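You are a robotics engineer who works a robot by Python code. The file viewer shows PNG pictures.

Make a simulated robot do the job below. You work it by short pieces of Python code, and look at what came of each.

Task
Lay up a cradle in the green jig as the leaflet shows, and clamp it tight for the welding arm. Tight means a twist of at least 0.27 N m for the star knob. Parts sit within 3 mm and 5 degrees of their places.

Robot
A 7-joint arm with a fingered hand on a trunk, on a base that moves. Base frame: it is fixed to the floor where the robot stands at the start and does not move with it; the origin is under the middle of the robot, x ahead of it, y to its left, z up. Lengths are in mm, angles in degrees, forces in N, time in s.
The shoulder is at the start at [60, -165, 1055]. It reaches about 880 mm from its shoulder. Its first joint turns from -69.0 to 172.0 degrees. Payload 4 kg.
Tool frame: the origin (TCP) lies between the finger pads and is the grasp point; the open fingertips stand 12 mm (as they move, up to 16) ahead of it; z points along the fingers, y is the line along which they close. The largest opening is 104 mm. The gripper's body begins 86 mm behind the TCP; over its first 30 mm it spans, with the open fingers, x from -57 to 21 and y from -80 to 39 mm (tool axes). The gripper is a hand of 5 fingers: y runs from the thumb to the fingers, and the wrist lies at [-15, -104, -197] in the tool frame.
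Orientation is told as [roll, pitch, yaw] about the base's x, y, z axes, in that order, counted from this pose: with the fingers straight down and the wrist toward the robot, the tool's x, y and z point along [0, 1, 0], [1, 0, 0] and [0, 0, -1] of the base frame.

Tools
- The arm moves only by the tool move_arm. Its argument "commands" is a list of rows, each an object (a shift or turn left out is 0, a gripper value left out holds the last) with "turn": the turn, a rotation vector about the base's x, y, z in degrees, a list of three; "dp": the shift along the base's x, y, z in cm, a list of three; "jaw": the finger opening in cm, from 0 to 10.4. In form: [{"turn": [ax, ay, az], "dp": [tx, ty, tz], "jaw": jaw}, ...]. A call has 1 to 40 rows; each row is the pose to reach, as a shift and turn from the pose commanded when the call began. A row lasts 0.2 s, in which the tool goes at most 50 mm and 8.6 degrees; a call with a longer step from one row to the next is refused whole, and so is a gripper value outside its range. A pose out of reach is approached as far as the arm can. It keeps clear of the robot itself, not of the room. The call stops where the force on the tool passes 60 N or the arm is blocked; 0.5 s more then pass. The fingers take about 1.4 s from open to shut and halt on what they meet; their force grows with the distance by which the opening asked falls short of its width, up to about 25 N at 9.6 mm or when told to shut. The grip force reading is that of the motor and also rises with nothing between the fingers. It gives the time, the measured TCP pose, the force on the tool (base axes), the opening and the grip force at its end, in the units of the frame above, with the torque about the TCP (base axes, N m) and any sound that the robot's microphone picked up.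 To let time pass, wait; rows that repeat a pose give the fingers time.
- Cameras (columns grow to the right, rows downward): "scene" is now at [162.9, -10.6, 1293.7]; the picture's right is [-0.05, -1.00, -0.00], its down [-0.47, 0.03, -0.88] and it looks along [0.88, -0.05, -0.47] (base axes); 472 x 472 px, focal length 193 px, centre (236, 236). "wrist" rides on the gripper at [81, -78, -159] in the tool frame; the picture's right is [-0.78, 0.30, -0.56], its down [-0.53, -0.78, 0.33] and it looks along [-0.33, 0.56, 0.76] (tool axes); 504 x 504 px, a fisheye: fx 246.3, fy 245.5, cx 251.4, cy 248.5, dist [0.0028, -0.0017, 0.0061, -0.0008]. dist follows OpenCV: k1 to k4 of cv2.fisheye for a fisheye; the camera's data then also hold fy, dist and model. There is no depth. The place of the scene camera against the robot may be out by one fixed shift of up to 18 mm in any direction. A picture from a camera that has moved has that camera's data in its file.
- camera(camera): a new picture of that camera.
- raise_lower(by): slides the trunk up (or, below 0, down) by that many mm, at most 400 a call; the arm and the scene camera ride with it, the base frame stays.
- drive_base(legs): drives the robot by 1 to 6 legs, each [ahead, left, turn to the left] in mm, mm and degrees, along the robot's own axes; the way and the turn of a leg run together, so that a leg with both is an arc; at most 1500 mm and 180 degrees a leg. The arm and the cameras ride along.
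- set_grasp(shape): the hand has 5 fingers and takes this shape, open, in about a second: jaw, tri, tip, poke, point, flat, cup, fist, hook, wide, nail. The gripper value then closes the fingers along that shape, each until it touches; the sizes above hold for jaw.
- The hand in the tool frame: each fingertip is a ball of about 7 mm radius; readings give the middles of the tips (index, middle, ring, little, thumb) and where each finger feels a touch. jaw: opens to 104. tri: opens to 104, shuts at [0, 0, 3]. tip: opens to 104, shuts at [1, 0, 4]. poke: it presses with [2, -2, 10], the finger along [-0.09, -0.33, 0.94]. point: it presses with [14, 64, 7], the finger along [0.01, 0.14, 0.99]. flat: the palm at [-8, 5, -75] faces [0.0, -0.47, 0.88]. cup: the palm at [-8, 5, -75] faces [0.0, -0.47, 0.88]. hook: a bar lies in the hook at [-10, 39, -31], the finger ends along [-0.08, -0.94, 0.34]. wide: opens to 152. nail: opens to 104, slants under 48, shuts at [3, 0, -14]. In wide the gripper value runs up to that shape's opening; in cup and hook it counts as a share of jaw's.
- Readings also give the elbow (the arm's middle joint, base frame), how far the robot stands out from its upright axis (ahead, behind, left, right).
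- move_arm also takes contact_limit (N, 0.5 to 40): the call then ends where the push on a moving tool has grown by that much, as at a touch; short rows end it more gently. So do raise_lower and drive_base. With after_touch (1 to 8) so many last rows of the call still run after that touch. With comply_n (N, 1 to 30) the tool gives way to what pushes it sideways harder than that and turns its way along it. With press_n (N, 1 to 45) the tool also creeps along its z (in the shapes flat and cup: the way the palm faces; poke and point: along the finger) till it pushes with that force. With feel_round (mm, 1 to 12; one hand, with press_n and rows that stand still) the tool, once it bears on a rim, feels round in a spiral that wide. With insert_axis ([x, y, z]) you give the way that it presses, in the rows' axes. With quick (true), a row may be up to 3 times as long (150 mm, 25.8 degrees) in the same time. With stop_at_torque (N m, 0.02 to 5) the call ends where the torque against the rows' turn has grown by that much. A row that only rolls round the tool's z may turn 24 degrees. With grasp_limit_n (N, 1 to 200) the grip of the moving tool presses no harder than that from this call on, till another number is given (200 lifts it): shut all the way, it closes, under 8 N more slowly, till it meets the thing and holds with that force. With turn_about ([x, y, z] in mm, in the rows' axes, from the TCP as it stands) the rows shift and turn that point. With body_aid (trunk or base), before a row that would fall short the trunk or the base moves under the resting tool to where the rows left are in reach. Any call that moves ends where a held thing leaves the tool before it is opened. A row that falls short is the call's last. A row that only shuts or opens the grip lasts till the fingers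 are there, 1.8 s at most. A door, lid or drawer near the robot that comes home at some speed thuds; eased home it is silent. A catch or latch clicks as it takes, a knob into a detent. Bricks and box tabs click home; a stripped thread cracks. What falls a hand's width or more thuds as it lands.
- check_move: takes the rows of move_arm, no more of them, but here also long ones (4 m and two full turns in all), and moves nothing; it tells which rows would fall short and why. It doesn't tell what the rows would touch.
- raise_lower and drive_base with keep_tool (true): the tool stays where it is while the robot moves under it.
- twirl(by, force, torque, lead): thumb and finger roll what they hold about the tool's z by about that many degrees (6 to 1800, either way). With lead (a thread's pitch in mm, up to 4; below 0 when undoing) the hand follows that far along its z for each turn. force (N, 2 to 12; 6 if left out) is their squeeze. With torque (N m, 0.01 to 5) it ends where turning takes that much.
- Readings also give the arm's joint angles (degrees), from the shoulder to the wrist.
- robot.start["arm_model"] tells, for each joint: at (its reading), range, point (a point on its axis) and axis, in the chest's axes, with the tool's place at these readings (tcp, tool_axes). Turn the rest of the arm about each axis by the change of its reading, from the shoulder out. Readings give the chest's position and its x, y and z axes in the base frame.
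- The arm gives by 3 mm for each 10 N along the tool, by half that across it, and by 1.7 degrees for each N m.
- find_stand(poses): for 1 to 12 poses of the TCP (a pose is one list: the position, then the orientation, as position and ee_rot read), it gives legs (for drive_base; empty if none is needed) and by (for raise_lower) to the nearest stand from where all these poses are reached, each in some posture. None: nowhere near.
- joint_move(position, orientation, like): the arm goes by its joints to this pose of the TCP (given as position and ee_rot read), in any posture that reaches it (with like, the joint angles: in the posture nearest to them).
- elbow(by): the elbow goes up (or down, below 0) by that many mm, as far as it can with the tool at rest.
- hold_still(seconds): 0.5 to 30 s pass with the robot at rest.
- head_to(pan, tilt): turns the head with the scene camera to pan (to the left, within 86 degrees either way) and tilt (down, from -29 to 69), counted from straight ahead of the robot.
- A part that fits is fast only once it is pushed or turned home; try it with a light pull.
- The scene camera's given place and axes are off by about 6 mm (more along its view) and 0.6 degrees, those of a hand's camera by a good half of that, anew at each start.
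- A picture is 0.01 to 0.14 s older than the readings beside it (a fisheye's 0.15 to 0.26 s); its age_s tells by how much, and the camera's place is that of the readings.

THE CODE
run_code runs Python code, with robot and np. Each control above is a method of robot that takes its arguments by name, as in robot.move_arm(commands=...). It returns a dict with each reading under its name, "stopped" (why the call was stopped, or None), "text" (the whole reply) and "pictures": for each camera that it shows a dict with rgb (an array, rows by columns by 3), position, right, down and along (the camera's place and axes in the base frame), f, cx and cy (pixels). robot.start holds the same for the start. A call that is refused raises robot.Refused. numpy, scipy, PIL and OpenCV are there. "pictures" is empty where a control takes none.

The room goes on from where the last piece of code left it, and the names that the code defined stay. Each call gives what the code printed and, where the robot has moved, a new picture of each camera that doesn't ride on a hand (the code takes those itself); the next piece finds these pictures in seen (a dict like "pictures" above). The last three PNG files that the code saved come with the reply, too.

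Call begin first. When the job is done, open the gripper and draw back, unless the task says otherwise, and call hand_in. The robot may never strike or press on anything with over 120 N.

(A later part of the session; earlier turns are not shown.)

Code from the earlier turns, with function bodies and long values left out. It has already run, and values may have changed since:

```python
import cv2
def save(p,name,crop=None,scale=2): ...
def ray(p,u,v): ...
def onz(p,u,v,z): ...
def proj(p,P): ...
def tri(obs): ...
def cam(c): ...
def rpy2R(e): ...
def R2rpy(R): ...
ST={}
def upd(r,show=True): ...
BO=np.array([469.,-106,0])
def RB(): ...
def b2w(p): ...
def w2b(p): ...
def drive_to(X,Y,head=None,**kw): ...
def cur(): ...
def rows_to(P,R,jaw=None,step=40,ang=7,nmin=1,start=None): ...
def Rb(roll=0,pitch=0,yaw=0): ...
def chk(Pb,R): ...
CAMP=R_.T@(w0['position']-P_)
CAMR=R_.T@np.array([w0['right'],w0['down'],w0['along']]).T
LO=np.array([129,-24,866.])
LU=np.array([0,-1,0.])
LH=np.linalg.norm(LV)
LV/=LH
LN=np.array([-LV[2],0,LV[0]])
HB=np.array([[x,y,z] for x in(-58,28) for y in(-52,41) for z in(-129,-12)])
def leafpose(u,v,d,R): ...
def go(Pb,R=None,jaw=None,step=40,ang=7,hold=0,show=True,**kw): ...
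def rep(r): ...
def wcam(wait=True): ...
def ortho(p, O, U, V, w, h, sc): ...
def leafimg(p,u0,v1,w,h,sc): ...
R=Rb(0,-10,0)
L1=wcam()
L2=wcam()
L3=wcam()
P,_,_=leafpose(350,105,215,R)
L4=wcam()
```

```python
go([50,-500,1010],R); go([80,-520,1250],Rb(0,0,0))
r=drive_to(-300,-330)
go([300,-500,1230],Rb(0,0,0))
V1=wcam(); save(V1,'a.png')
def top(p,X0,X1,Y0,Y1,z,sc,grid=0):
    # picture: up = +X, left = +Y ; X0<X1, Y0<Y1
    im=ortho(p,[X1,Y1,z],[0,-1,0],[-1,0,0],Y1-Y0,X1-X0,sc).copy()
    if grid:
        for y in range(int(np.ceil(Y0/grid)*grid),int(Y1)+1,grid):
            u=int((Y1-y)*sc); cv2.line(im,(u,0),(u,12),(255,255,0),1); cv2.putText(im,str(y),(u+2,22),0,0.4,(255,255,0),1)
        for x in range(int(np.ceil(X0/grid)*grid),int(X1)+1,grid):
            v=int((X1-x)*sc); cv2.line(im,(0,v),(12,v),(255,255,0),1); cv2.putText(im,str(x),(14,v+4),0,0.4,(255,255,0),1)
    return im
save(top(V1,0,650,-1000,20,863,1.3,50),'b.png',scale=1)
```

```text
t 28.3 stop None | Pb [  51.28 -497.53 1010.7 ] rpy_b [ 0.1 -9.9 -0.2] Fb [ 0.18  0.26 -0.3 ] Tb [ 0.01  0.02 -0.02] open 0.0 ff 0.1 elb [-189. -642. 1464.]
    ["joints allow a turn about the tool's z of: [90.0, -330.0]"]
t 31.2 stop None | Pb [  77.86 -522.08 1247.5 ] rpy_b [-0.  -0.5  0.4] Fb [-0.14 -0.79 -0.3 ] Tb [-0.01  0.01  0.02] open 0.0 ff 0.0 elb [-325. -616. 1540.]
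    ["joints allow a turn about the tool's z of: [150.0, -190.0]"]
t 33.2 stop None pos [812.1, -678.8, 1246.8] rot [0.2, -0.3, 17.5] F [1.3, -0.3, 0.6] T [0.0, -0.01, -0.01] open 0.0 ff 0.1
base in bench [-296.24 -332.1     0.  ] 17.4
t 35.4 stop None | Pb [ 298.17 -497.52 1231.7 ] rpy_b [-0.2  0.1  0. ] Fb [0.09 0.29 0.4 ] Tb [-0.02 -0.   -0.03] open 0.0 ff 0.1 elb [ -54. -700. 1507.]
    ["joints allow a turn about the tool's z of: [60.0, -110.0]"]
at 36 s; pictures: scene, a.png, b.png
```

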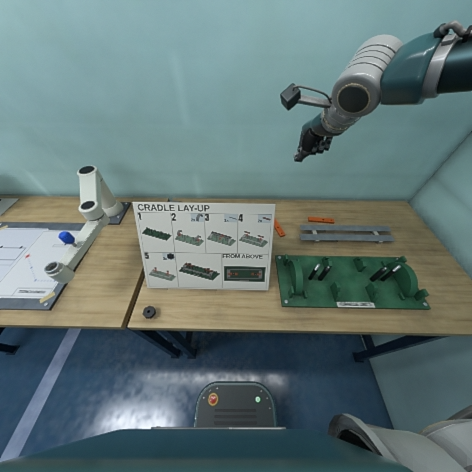

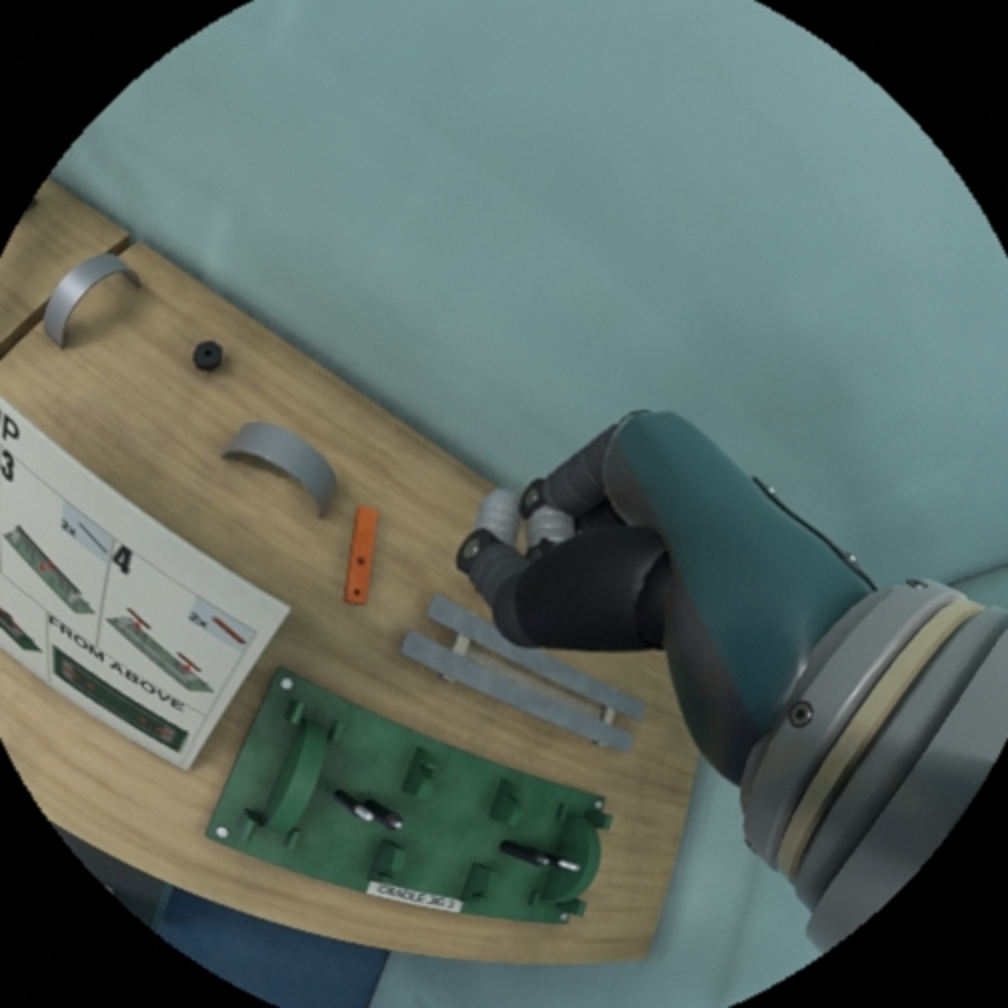

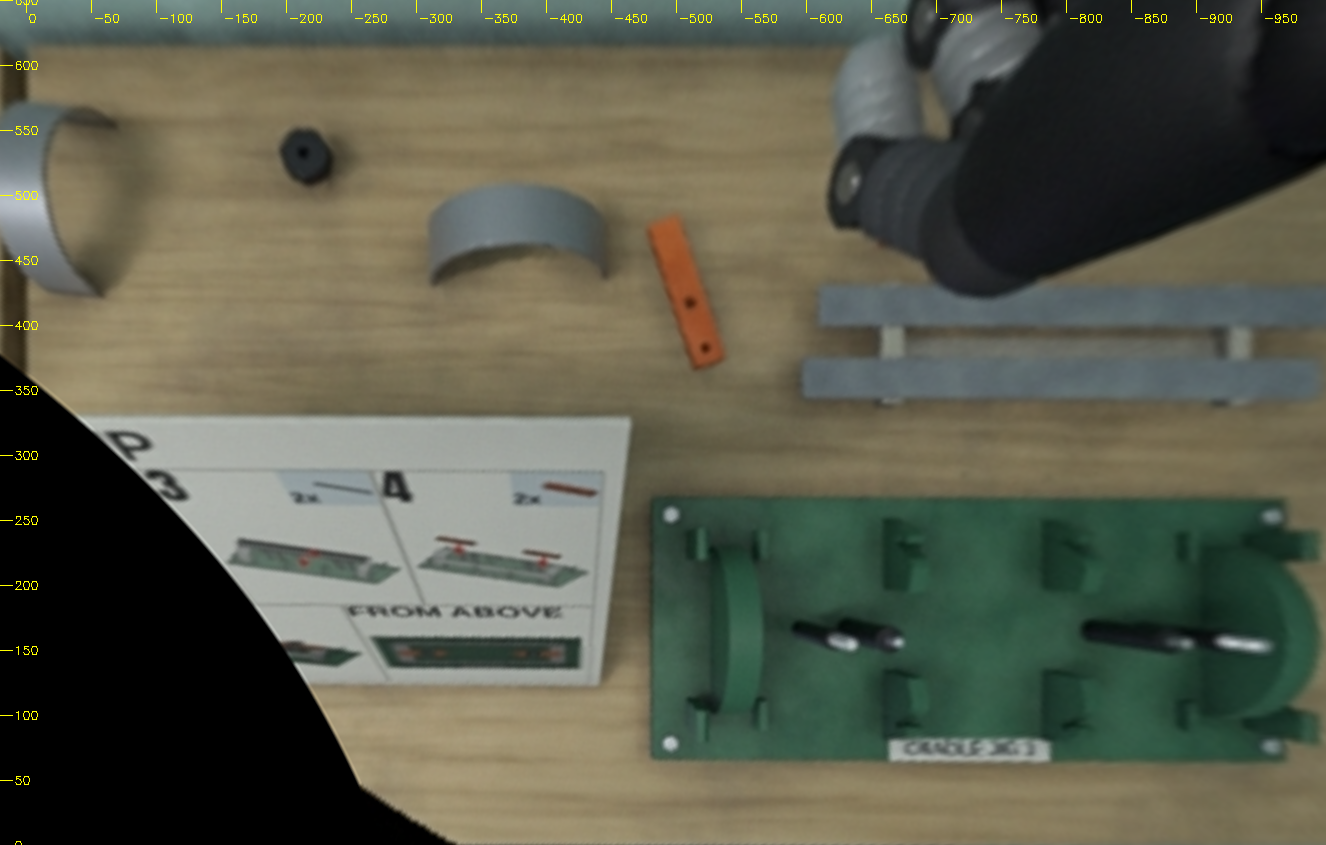

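```python
go([200,-520,1200],Rb(0,0,0))
r=drive_to(-320,-480)
upd(robot.raise_lower(by=-100))
J={}
def shot(name):
    r=upd(robot.hold_still(seconds=0.6),False); p=dict(cam('wrist')); p['tcp']=cur(); J[name]=p; return p
go([170,-680,1030],Rb(0,0,0)); save(shot('j1'),'a.png')
go([170,-860,1030],Rb(0,0,0)); save(shot('j2'),'b.png')
go([170,-1010,1030],Rb(0,0,0)); save(shot('j3'),'c.png')
print(ST['joint angles'])
```

```text
t 37.7 stop None | Pb [ 197.73 -519.93 1199.3 ] rpy_b [-0.  -0.2  0. ] Fb [0.11 0.7  0.5 ] Tb [ 0.03  0.   -0.02] open 0.0 ff 0.0 elb [-115. -763. 1475.]
    ["joints allow a turn about the tool's z of: [110.0, -190.0]"]
t 39.8 stop None pos [831.9, -694.1, 1199.8] rot [0.1, -0.2, 17.0] F [-0.3, 0.0, 0.3] T [-0.03, -0.01, -0.02] open 0.0 ff 0.0
base in bench [-323.23 -477.15    0.  ] 17.7
t 41.6 stop None pos [831.5, -693.5, 1102.5] rot [0.0, -0.3, 17.0] F [0.1, 0.5, 0.2] T [0.02, -0.01, 0.02] open 0.0 ff 0.0
t 43.0 stop None | Pb [ 172.21 -680.69 1026.5 ] rpy_b [ 0.1  0.  -0. ] Fb [ 0.43  0.71 -0.1 ] Tb [0.   0.   0.02] open 0.0 ff 0.0 elb [-120. -921. 1347.]
    ["joints allow a turn about the tool's z of: [120.0, -210.0]"]
t 45.2 stop None | Pb [ 170.08 -859.69 1030.4 ] rpy_b [0.1 0.  0.1] Fb [0.22 0.04 0.6 ] Tb [ 0.01 -0.    0.01] open 0.0 ff 0.0 elb [-235. -982. 1204.]
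    ["joints allow a turn about the tool's z of: [170.0, -180.0]"]
t 47.0 stop None | Pb [  170.29 -1008.14  1029.9 ] rpy_b [ 0.1 -0.2  0. ] Fb [-0.43 -0.39  0.5 ] Tb [ 0.01 -0.01  0.03] open 0.0 ff 0.2 elb [-246. -979. 1164.]
    ["joints allow a turn about the tool's z of: [180.0, -90.0]"]
[-14.7, 82.0, 27.4, 89.7, 84.1, -65.4, -3.7]
at 48 s; pictures: scene, a.png, b.png, c.png
```

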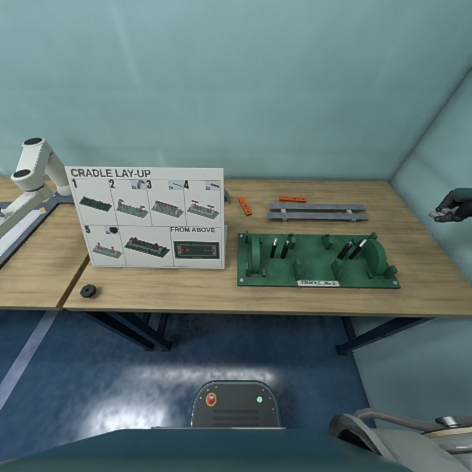

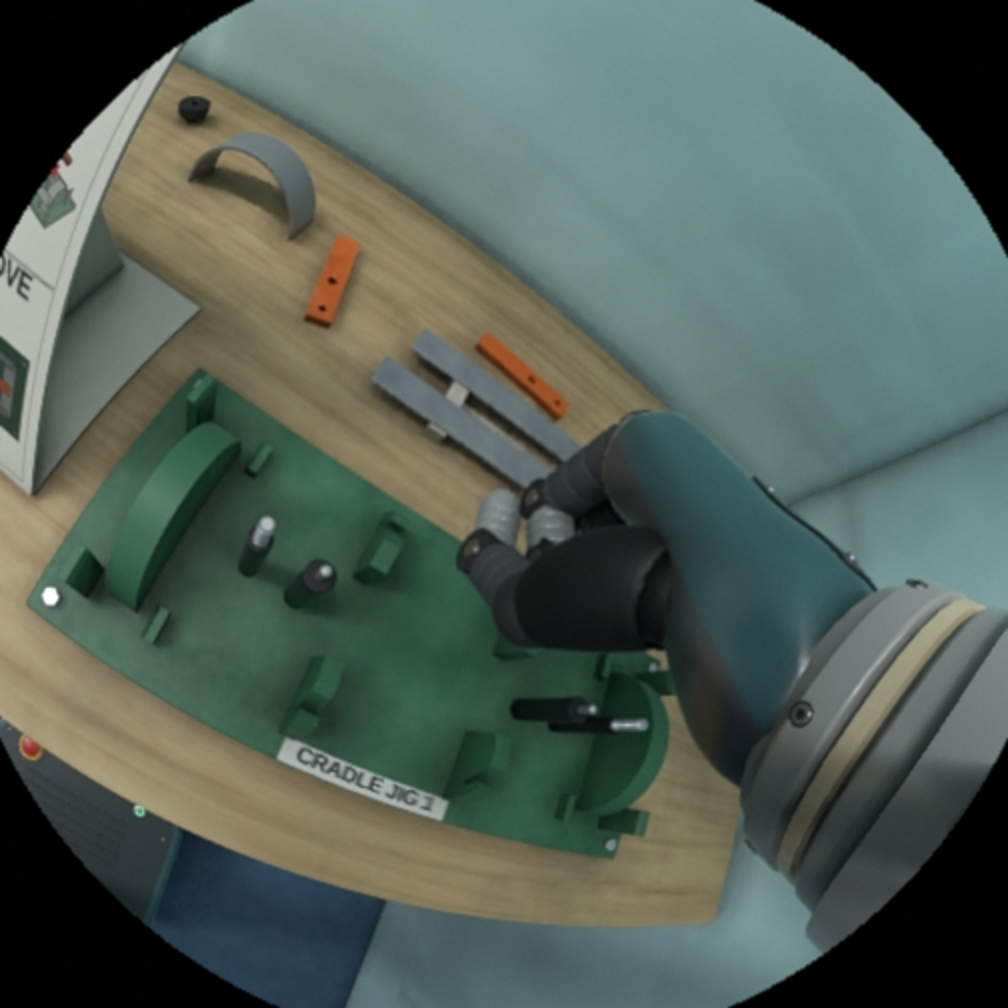

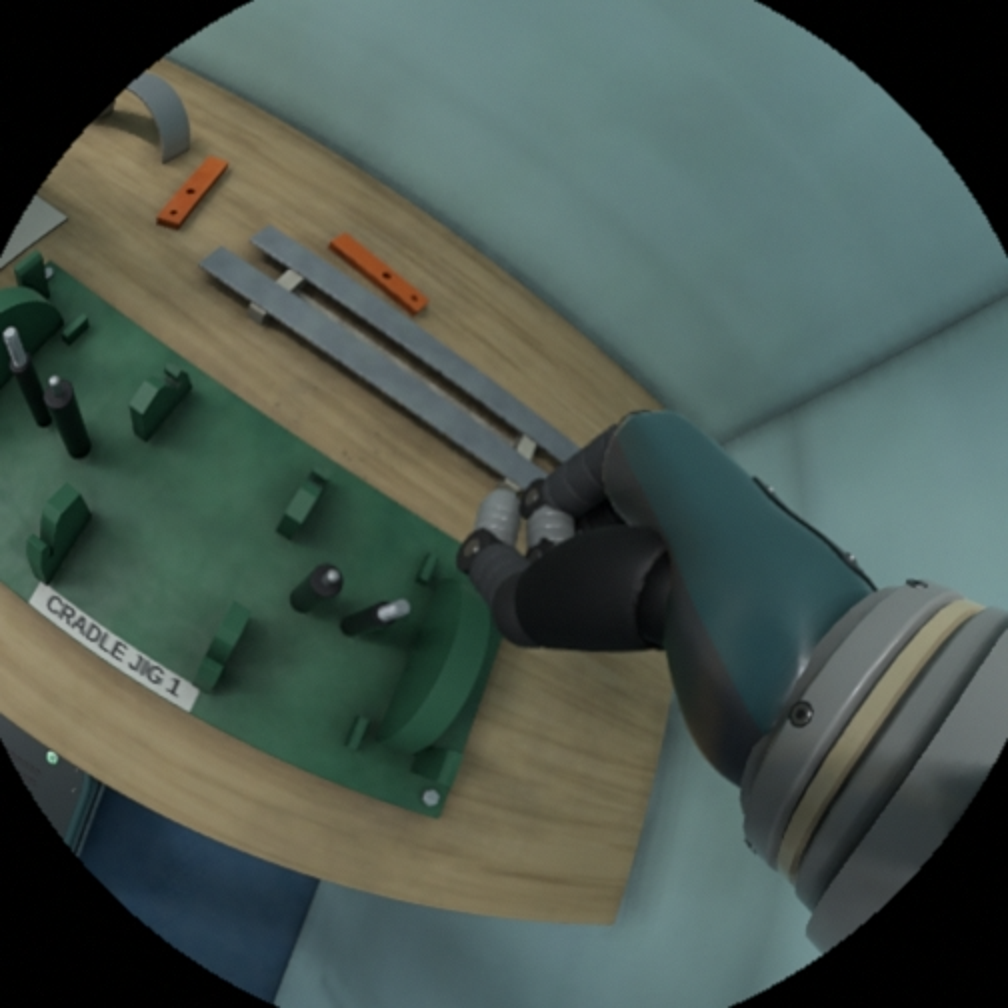

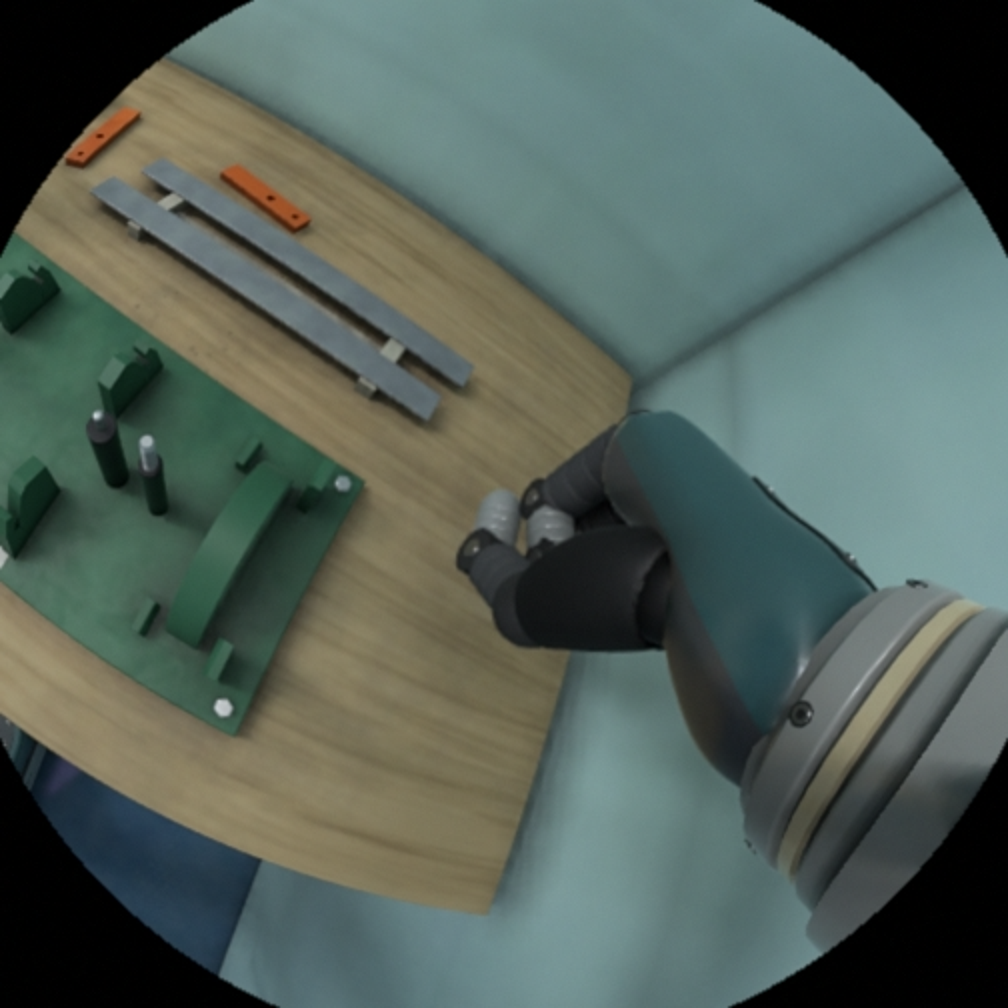

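```python
def rep(r):
    p,R=cur()
    print('t',r.get('time_s'),'stop',r.get('stopped'),'| Pb',w2b(p),'rpy',R2rpy(RB().T@R).round(1),'F',(RB().T@np.array(r['ft_force'])).round(1),'T',RB().T@np.array(r['ft_torque']),'open',r['opening'],'ff',r['finger_force'],'elb',w2b(r['elbow']).round())
    ex=[l for l in r['text'].split('\n') if l.split(':')[0] not in ('time_s','position','ee_rot','ft_force','ft_torque','opening','finger_force','shape','fingertips','joint angles','elbow','trunk travel left (down, up)','robot x, y, heading','stands out','chest position','chest axes','head pan, tilt',"joints allow a turn about the tool's z of")]
    if ex: print('   ',ex)
go([200,-900,1030],Rb(0,0,45)); shot('j4')
go([240,-850,1020],Rb(0,0,90)); save(shot('j5'),'a.png')
print(ST['joint angles'])
go([240,-680,1020],Rb(0,0,90)); save(shot('j6'),'b.png')
print(ST['joint angles'])
go([170,-760,1030],Rb(0,0,0)); shot('j7')
go([100,-740,1030],Rb(0,0,-60)); save(shot('j8'),'c.png')
print(ST['joint angles'])
```

```text
t 49.5 stop None | Pb [ 197.16 -902.48 1029.7 ] rpy [ 0.2  0.  44.8] F [-0.3  0.6 -0.4] T [-0.02  0.01  0.  ] open 0.0 ff 0.0 elb [-184. -967. 1276.]
t 52.6 stop None | Pb [ 240.34 -849.8  1019.8 ] rpy [-0.2 -0.2 89.7] F [-0.1  0.2 -0.5] T [ 0.01 -0.01 -0.01] open 0.0 ff 0.1 elb [ -59. -905. 1284.]
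[-64.1, 126.0, 42.1, 58.2, 154.5, -81.8, -101.8]
t 54.7 stop None | Pb [ 241.55 -678.26 1019.4 ] rpy [-0.1  0.4 90.4] F [ 0.4  0.9 -0.7] T [ 0.02  0.02 -0.02] open 0.0 ff 0.1 elb [ -41. -877. 1314.]
[-60.3, 133.5, 43.4, 80.3, 153.8, -62.0, -84.2]
t 59.1 stop None | Pb [ 166.72 -759.53 1029.5 ] rpy [-0.1  0.1  0.3] F [ 0.3 -0.2  0.3] T [ 0.   -0.02  0.  ] open 0.0 ff 0.0 elb [-174. -924. 1381.]
t 62.6 stop None | Pb [ 101.08 -740.61 1030.3 ] rpy [  0.    0.2 -60.3] F [-0.4 -0.1  0.6] T [ 0.02 -0.01 -0.01] open 0.0 ff 0.0 elb [-115. -877. 1407.]
[-31.2, 134.6, 24.9, 134.2, 78.1, -78.2, 133.9]
at 63 s; pictures: scene, a.png, b.png, c.png
```

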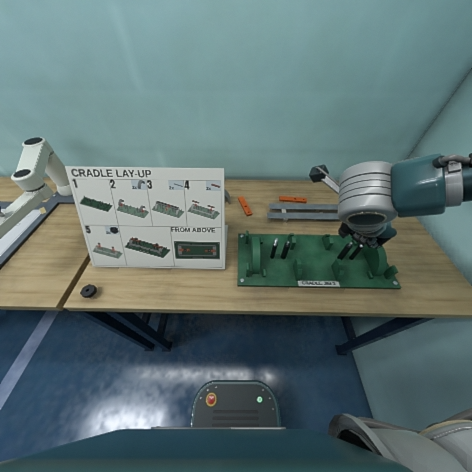

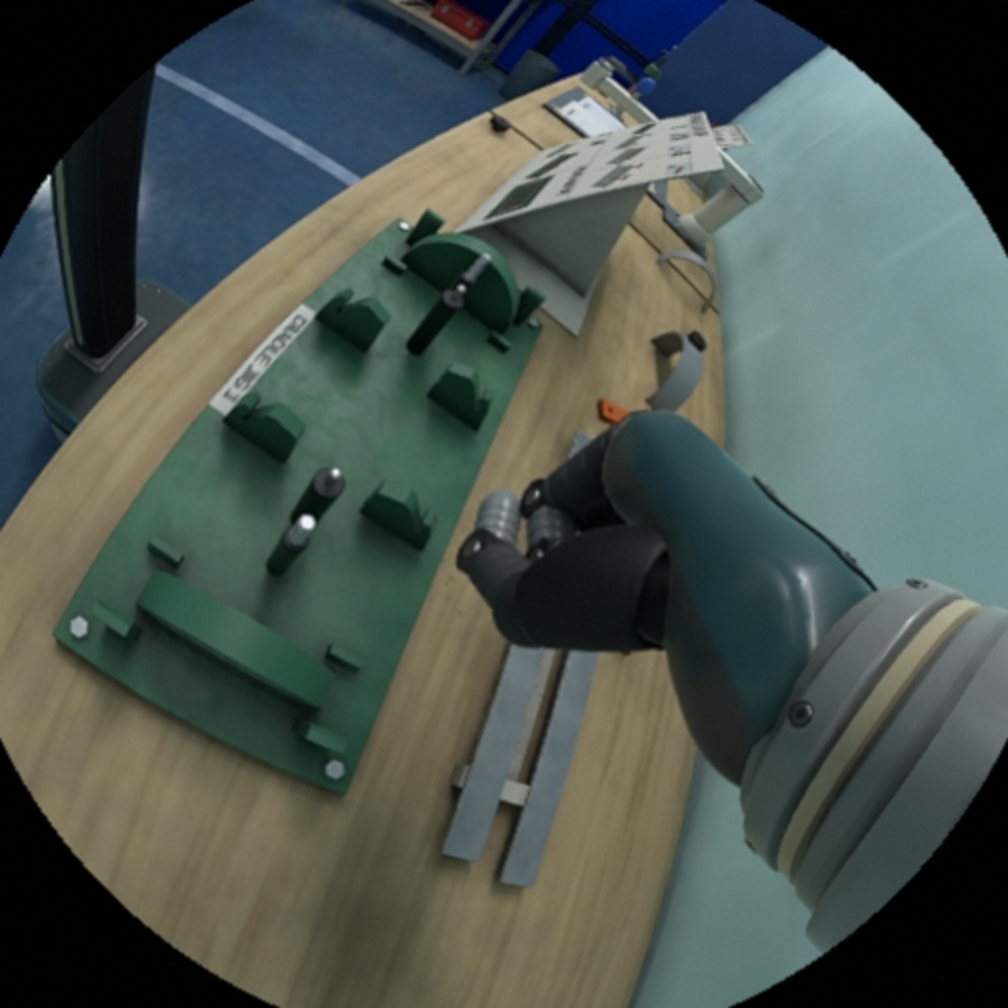

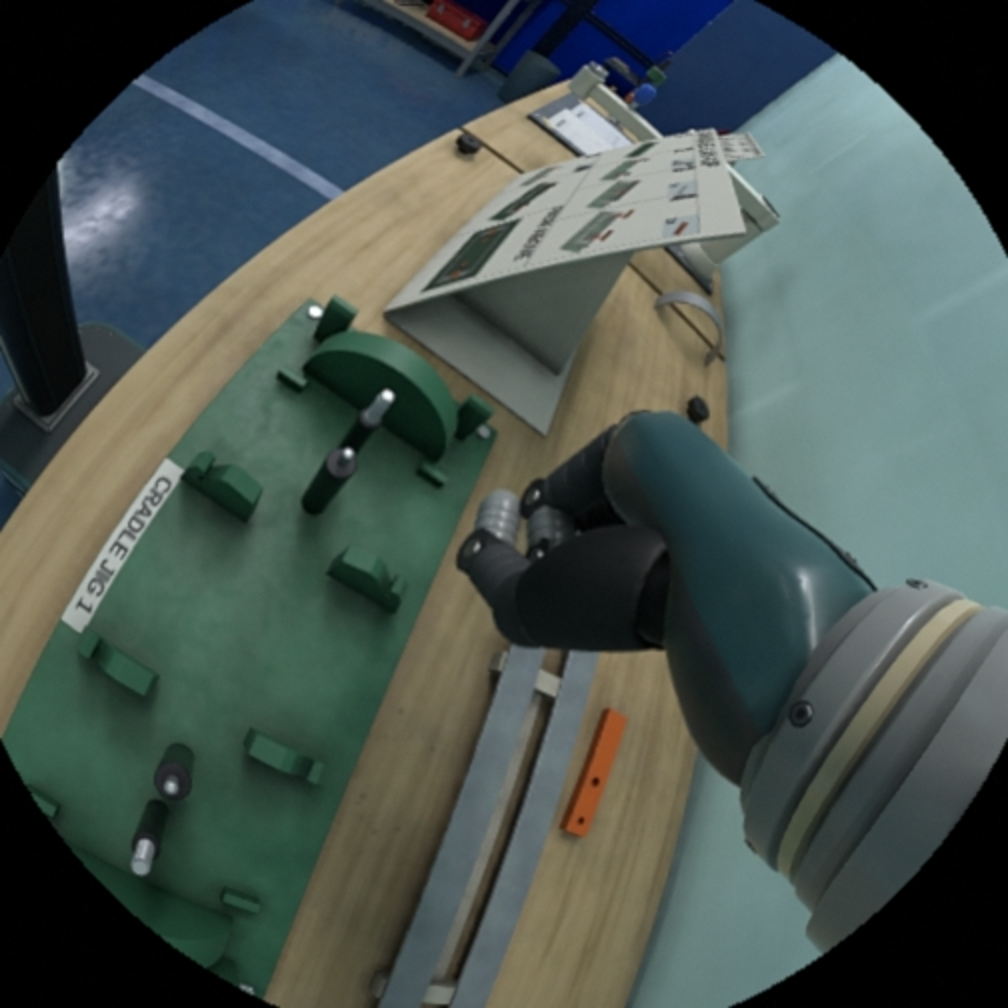

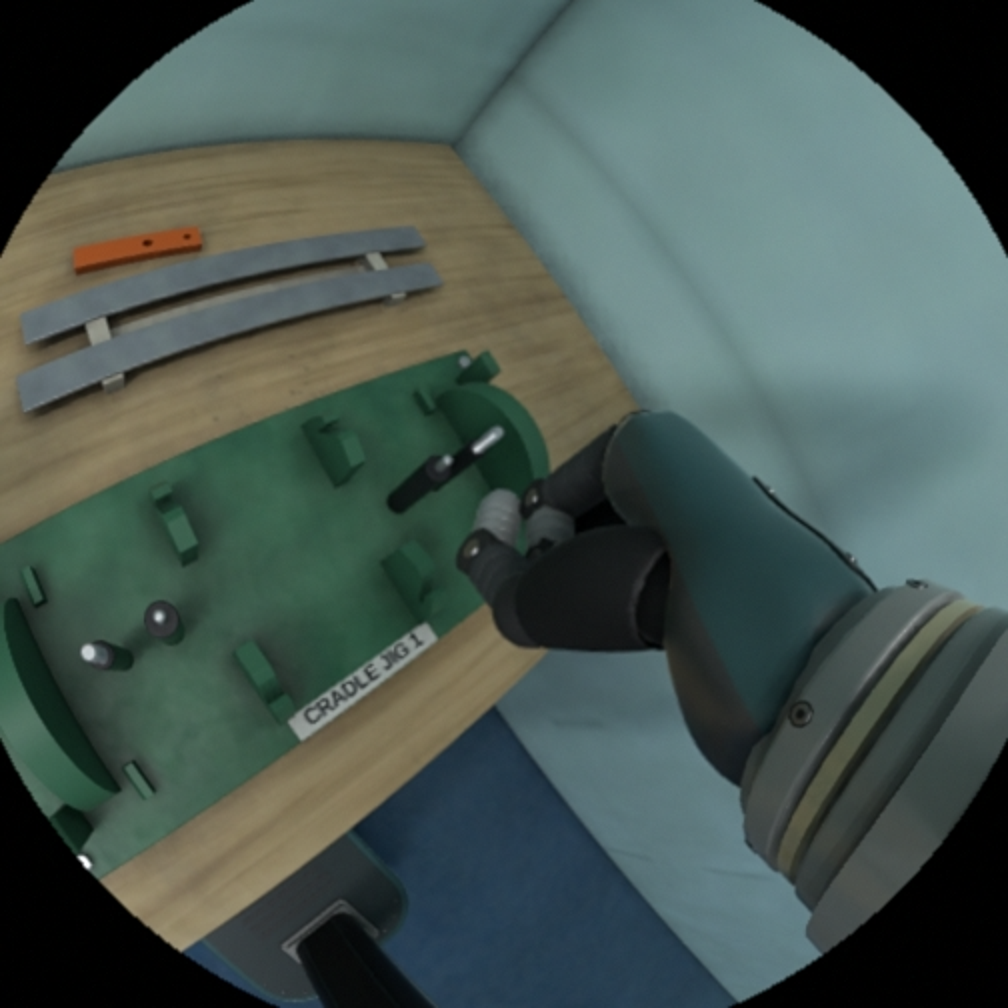

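```python
O={ 'bFL':dict(j1=(50,596),j5=(404,227),j6=(315,312)),
 'bFR':dict(j1=(611,845),j2=(431,797),j3=(223,707),j5=(79,626)),
 'bBR':dict(j3=(342,483),j5=(335,769),j8=(464,362)),
 'bBL':dict(j6=(484,433),j5=(533,324),j2=(49,272)),
 's1a':dict(j1=(332,281),j2=(190,191),j3=(100,136)),
 's1b':dict(j1=(322,308),j2=(173,212),j3=(80,153)),
 's2a':dict(j1=(531,380),j2=(387,275),j3=(270,198),j6=(595,781),j8=(147,243)),
 's2b':dict(j1=(557,402),j2=(414,298),j3=(295,216),j6=(580,820),j8=(187,236)),
 'pinL':dict(j1=(325,571),j2=(54,380),j5=(461,288),j6=(347,455),j8=(159,617)),
 'pinR':dict(j1=(592,709),j2=(334,575),j3=(98,414),j5=(336,473),j6=(171,787),j8=(446,462)),
 'studL':dict(j1=(266,523),j2=(10,333),j5=(484,259),j6=(387,395),j8=(89,652)),
 'studR':dict(j1=(642,724),j2=(403,606),j3=(147,442),j5=(307,522),j6=(141,868),j8=(497,432)),
}
X0={}
for k,o in O.items():
    X,e=tri([(J[n],u/2-.5,v/2-.5) for n,(u,v) in o.items()]); X0[k]=X; print(k,w2b(X),np.array(e).ravel())
def sheet(items,half=14,sc=5,cols=9):
    ims=[]
    for p,uv,lab in items:
        M=np.array([[sc,0,(half-uv[0])*sc],[0,sc,(half-uv[1])*sc]],float)
        im=cv2.warpAffine(p['rgb'],M,(2*half*sc,2*half*sc),flags=cv2.INTER_CUBIC)
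        cv2.drawMarker(im,(half*sc,half*sc),(255,0,255),cv2.MARKER_CROSS,7,1)
        cv2.putText(im,lab,(2,11),0,0.4,(255,255,0),1); ims.append(im)
    while len(ims)%cols: ims.append(ims[0]*0)
    return np.vstack([np.hstack(ims[i:i+cols]) for i in range(0,len(ims),cols)])
save(J['j4'],'a.png');save(J['j7'],'b.png')
```

```text
bFL [  80.34 -492.77  874.  ] [-0.2 -0.2  0.  -0.3 -0.2  0.6]
bFR [  79.82 -944.13  876.56] [ 0.3 -0.5 -0.5 -0.1 -0.7 -0.  -0.8  0.6]
bBR [ 251.43 -944.43  875.13] [-0.6  0.2  0.3  0.5  0.1 -0.1]
bBL [ 252.73 -495.63  875.86] [-0.1  0.9  0.2 -0.1 -0.7  0. ]
s1a [ 415.97 -507.51  866.86] [-0.1 -0.2  0.4  0.1 -0.3  0.1]
s1b [ 380.89 -519.67  867.9 ] [-0.1 -0.   0.3 -0.  -0.2  0.1]
s2a [ 465.6  -720.1   868.92] [ 0.1 -0.  -0.6  0.3 -0.4  0.1  0.3  0.8 -0.2 -0.3]
s2b [ 461.89 -755.97  869.36] [-0.   0.5 -0.1  0.  -0.6  0.2  0.7  0.8 -0.5 -0.1]
pinL [ 165.56 -626.88  951.52] [-0.1 -0.1 -0.6  0.2 -0.   0.3  0.3 -0.3  0.5 -0.6]
pinR [ 165.8  -810.68  951.75] [-0.1 -0.2 -1.4 -0.2 -0.9  1.1 -0.1  0.4  0.2  0.6  0.4 -1.2]
studL [ 165.98 -590.29  963.02] [-0.6  0.4 -0.6  0.2  0.7 -0.4 -0.2  1.4  0.1  0. ]
studR [ 165.84 -846.9   964.62] [ 0.3 -0.1 -0.9 -0.1 -0.8  0.5  0.1  0.9 -0.1  0.1  0.1 -0.5]
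at 63 s; pictures: a.png, b.png
```

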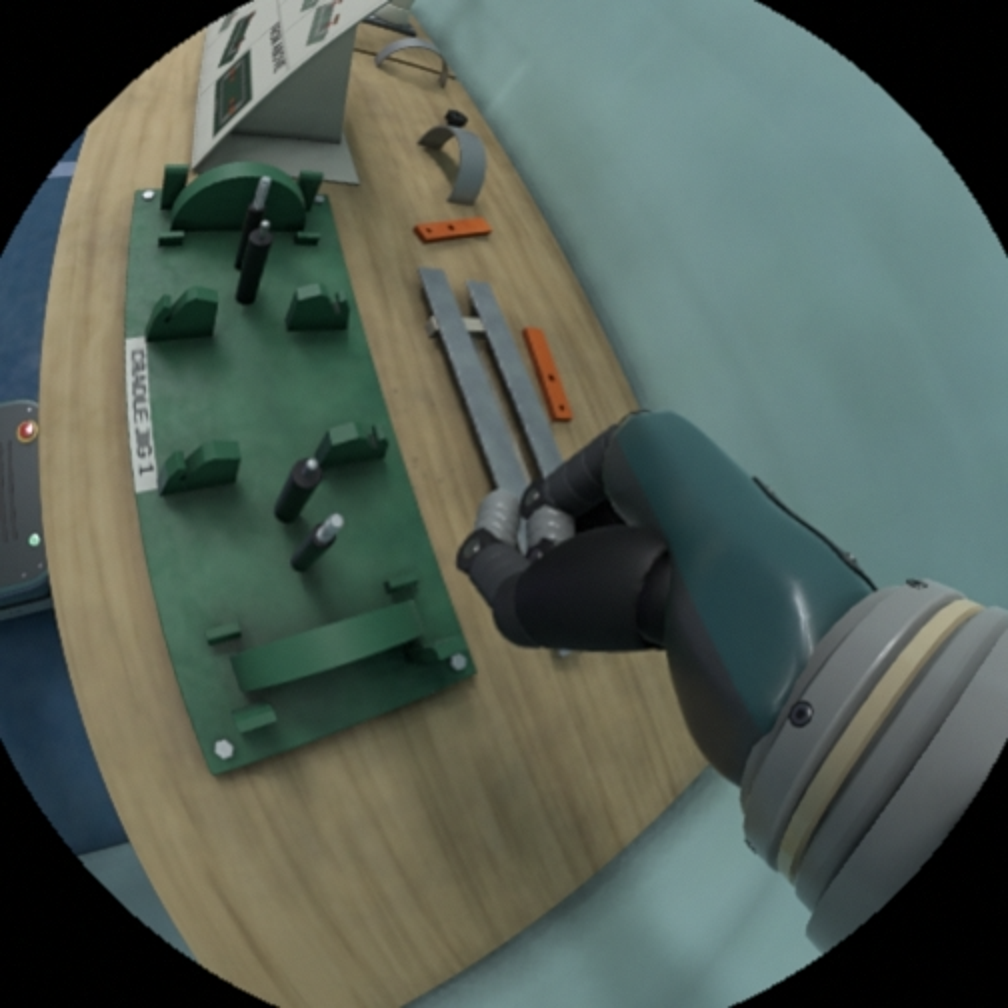

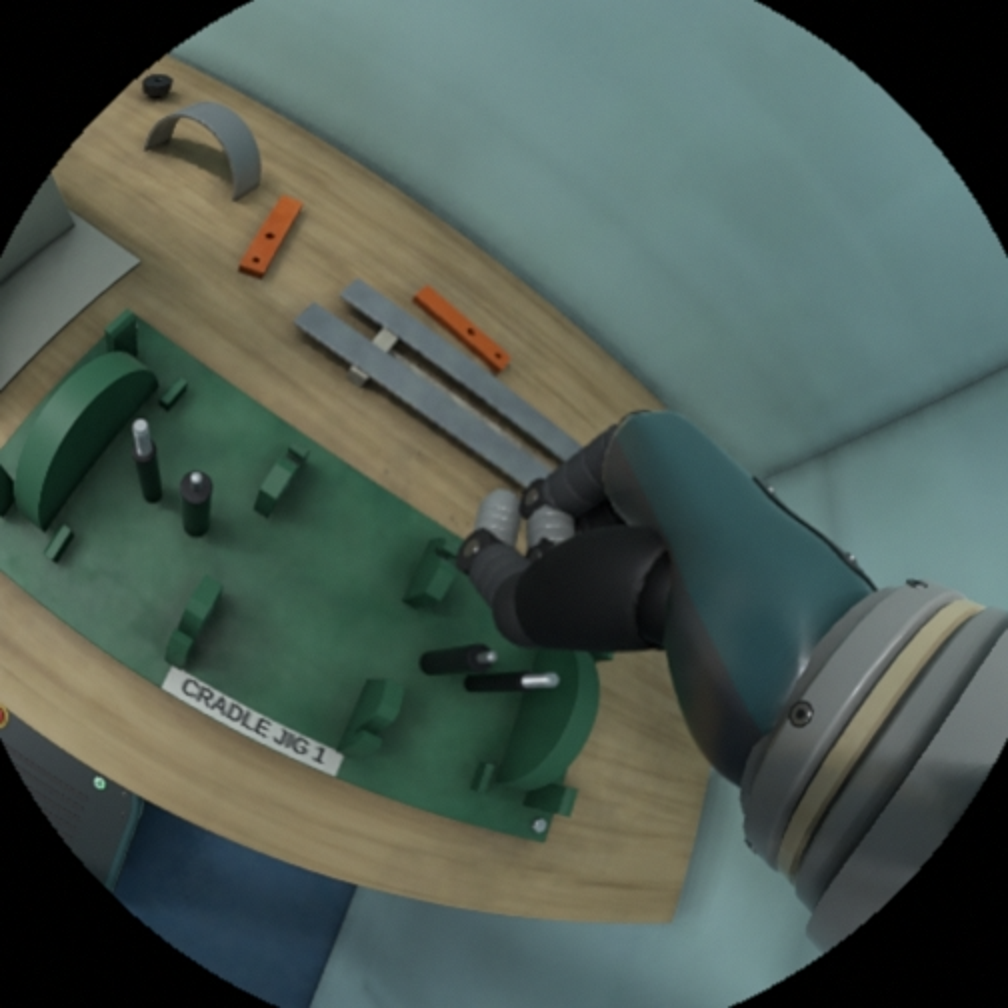

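```python
go([150,-740,1030],Rb(0,0,0))
go([130,-740,1010],Rb(0,25,0)); save(shot('j9'),'a.png')
go([170,-740,1030],Rb(0,0,30))
go([170,-790,1000],Rb(0,-25,50)); save(shot('j10'),'b.png')
go([230,-760,995],Rb(0,-30,70)); save(shot('j11'),'c.png')
print(ST['joint angles'])
```

```text
t 65.6 stop None | Pb [ 149.81 -739.93 1030.6 ] rpy [ 0.  -0.3  0.2] F [ 0.3 -0.7  1.2] T [-0.01 -0.01  0.02] open 0.0 ff 0.1 elb [-186. -943. 1350.]
t 66.9 stop None | Pb [ 129.75 -740.91 1010.  ] rpy [ 0.1 25.2 -0.2] F [ 0.5 -1.   0.6] T [0.02 0.   0.  ] open 0.0 ff 0.1 elb [-128. -903. 1379.]
t 69.1 stop None | Pb [ 170.29 -739.29 1029.4 ] rpy [ 0.  0. 30.] F [ 0.2  0.2 -0.1] T [ 0.02 -0.01 -0.02] open 0.0 ff 0.1 elb [-183. -959. 1306.]
t 71.3 stop None | Pb [ 168.74 -789.85 1000.3 ] rpy [ -0.1 -25.   50.1] F [ 0.3 -0.5  0.9] T [-0.01  0.   -0.01] open 0.0 ff 0.0 elb [-253. -979. 1169.]
t 73.8 stop None | Pb [ 229.38 -761.85  993.2 ] rpy [  0.  -30.2  70.3] F [ 0.4  0.6 -0.7] T [0.03 0.   0.  ] open 0.0 ff 0.1 elb [-132. -912. 1043.]
[31.3, 54.2, -11.8, 78.3, 117.1, -80.0, -69.2]
at 74 s; pictures: scene, a.png, b.png, c.png
```

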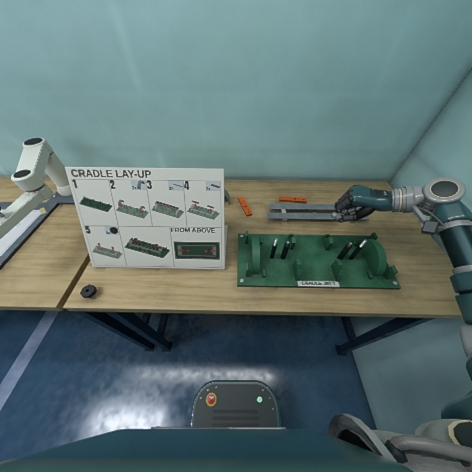

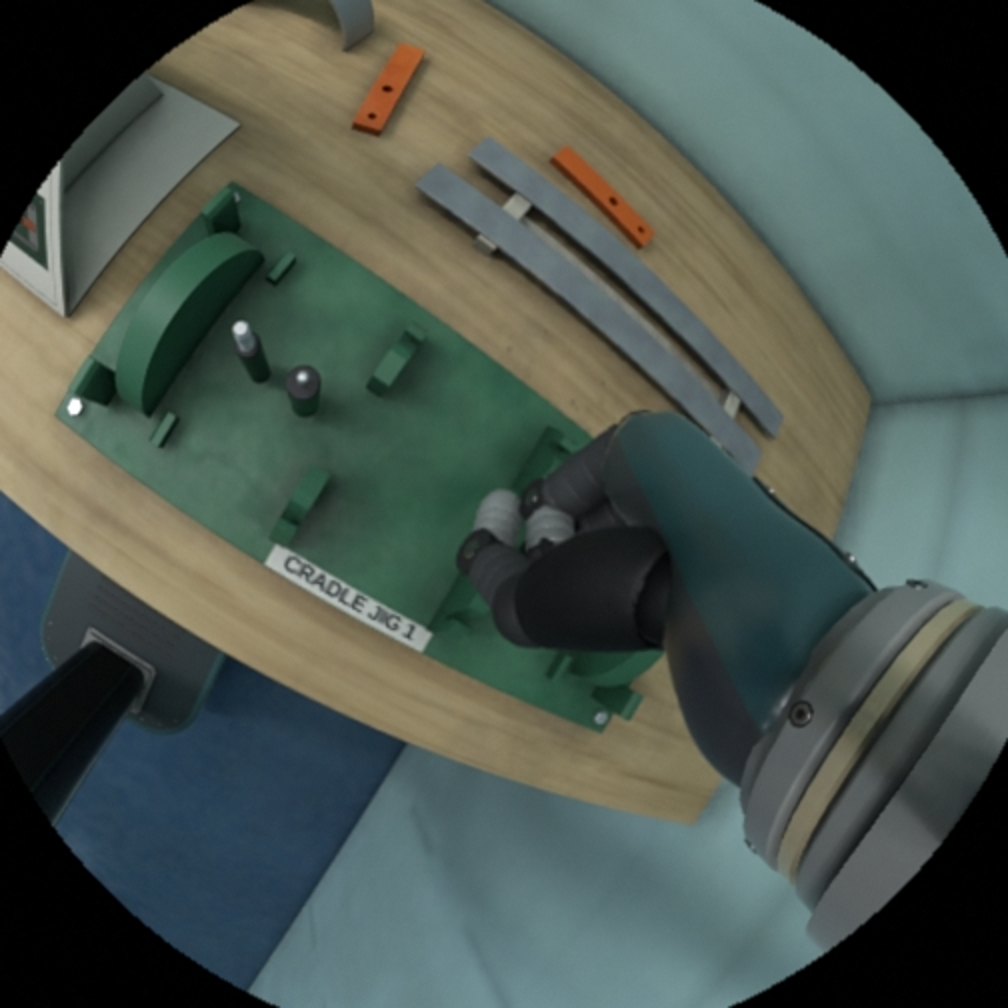

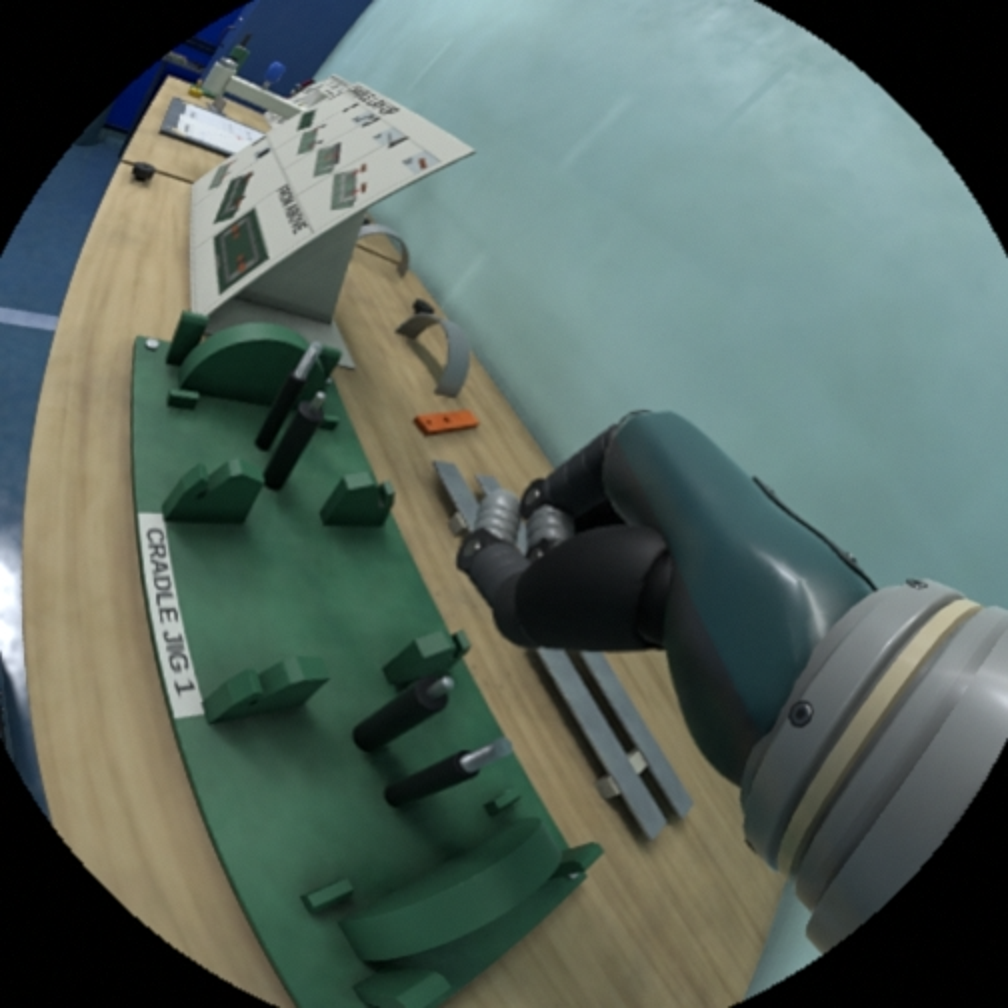

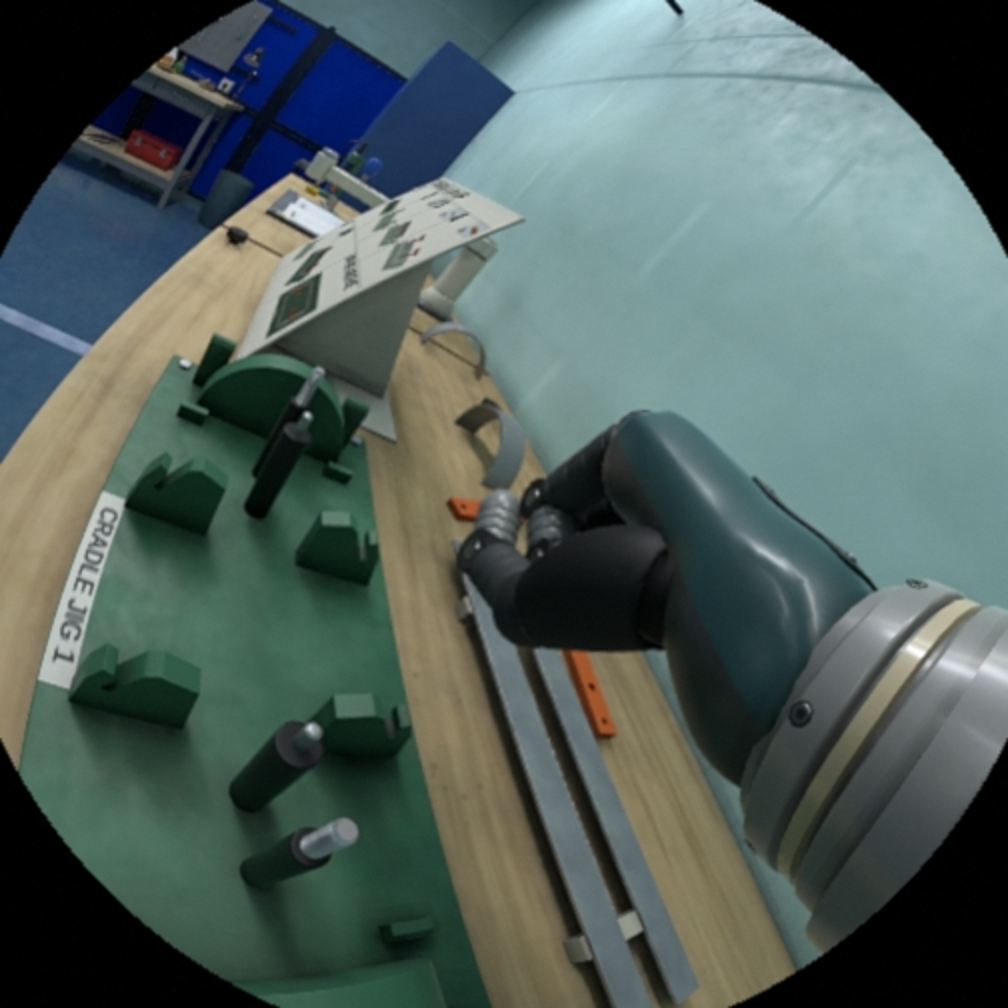

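```python
go([200,-760,1060],Rb(0,0,30))
add={'j4':dict(bFL=(148,194),bFR=(223,748),bBR=(458,662),s1a=(451,227),s1b=(427,230),s2a=(551,378),s2b=(560,406),pinR=(313,464),studR=(337,521),pinL=(265,223),studL=(265,180)),
'j7':dict(bFR=(539,825),s1a=(270,236),s1b=(256,260),s2a=(471,331),s2b=(498,355),pinL=(196,477),studL=(140,425),studR=(553,680),pinR=(491,657)),
'j9':dict(bFL=(75,406),bFR=(601,718),s1a=(387,89),s1b=(372,116),s2a=(613,201),s2b=(641,229),pinL=(303,376),studL=(240,327)),
'j10':dict(bFL=(151,344),s1a=(446,419),s1b=(428,422),pinR=(448,684),studR=(503,748),studL=(316,345),pinL=(322,395)),
'j11':dict(bFL=(185,364),s2a=(592,687),s2b=(604,719),pinR=(314,731),studR=(345,830),studL=(318,371),pinL=(308,415))}
for n,d in add.items():
    for k,uv in d.items(): O[k][n]=uv
def refine(p,uv,dark,r):
    im=p['rgb'].astype(float); g=im[...,0] if dark else im.min(2)
    u,v=uv
    for it in range(4):
        yy,xx=np.mgrid[int(v)-r-2:int(v)+r+4,int(u)-r-2:int(u)+r+4]
        G=g[yy,xx]; m=np.hypot(xx-u,yy-v)<=r
        if dark: w=np.clip((np.percentile(G[m],60)*0.8-G),0,None)*m
        else:
            lo,hi=np.percentile(G[m],15),np.percentile(G[m],90); w=np.clip((G-lo)/(hi-lo)-.3,0,.4)*m
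        u,v=(w*xx).sum()/w.sum(),(w*yy).sum()/w.sum()
    return u,v
OB=[]
for k,o in O.items():
    for n,(u,v) in o.items():
        uv=(u/2-.25,v/2-.25)
        if k[0]=='b': uv=refine(J[n],uv,False,7); w=1
        elif k[:2] in('s1','s2'): uv=refine(J[n],uv,True,4); w=1
        else: w=.4
        OB.append((k,n,uv,w))
save(sheet([(J[n],uv,k+' '+n) for k,n,uv,w in OB],half=11,sc=5,cols=12),'a.png',scale=1)
```

```text
t 76.5 stop None | Pb [ 201.37 -757.68 1061.2 ] rpy [ 0.1 -0.2 29.7] F [ 0.9 -0.2 -0.2] T [-0.02  0.01  0.02] open 0.0 ff 0.1 elb [-143. -949. 1119.]
at 76 s; pictures: scene, a.png
```

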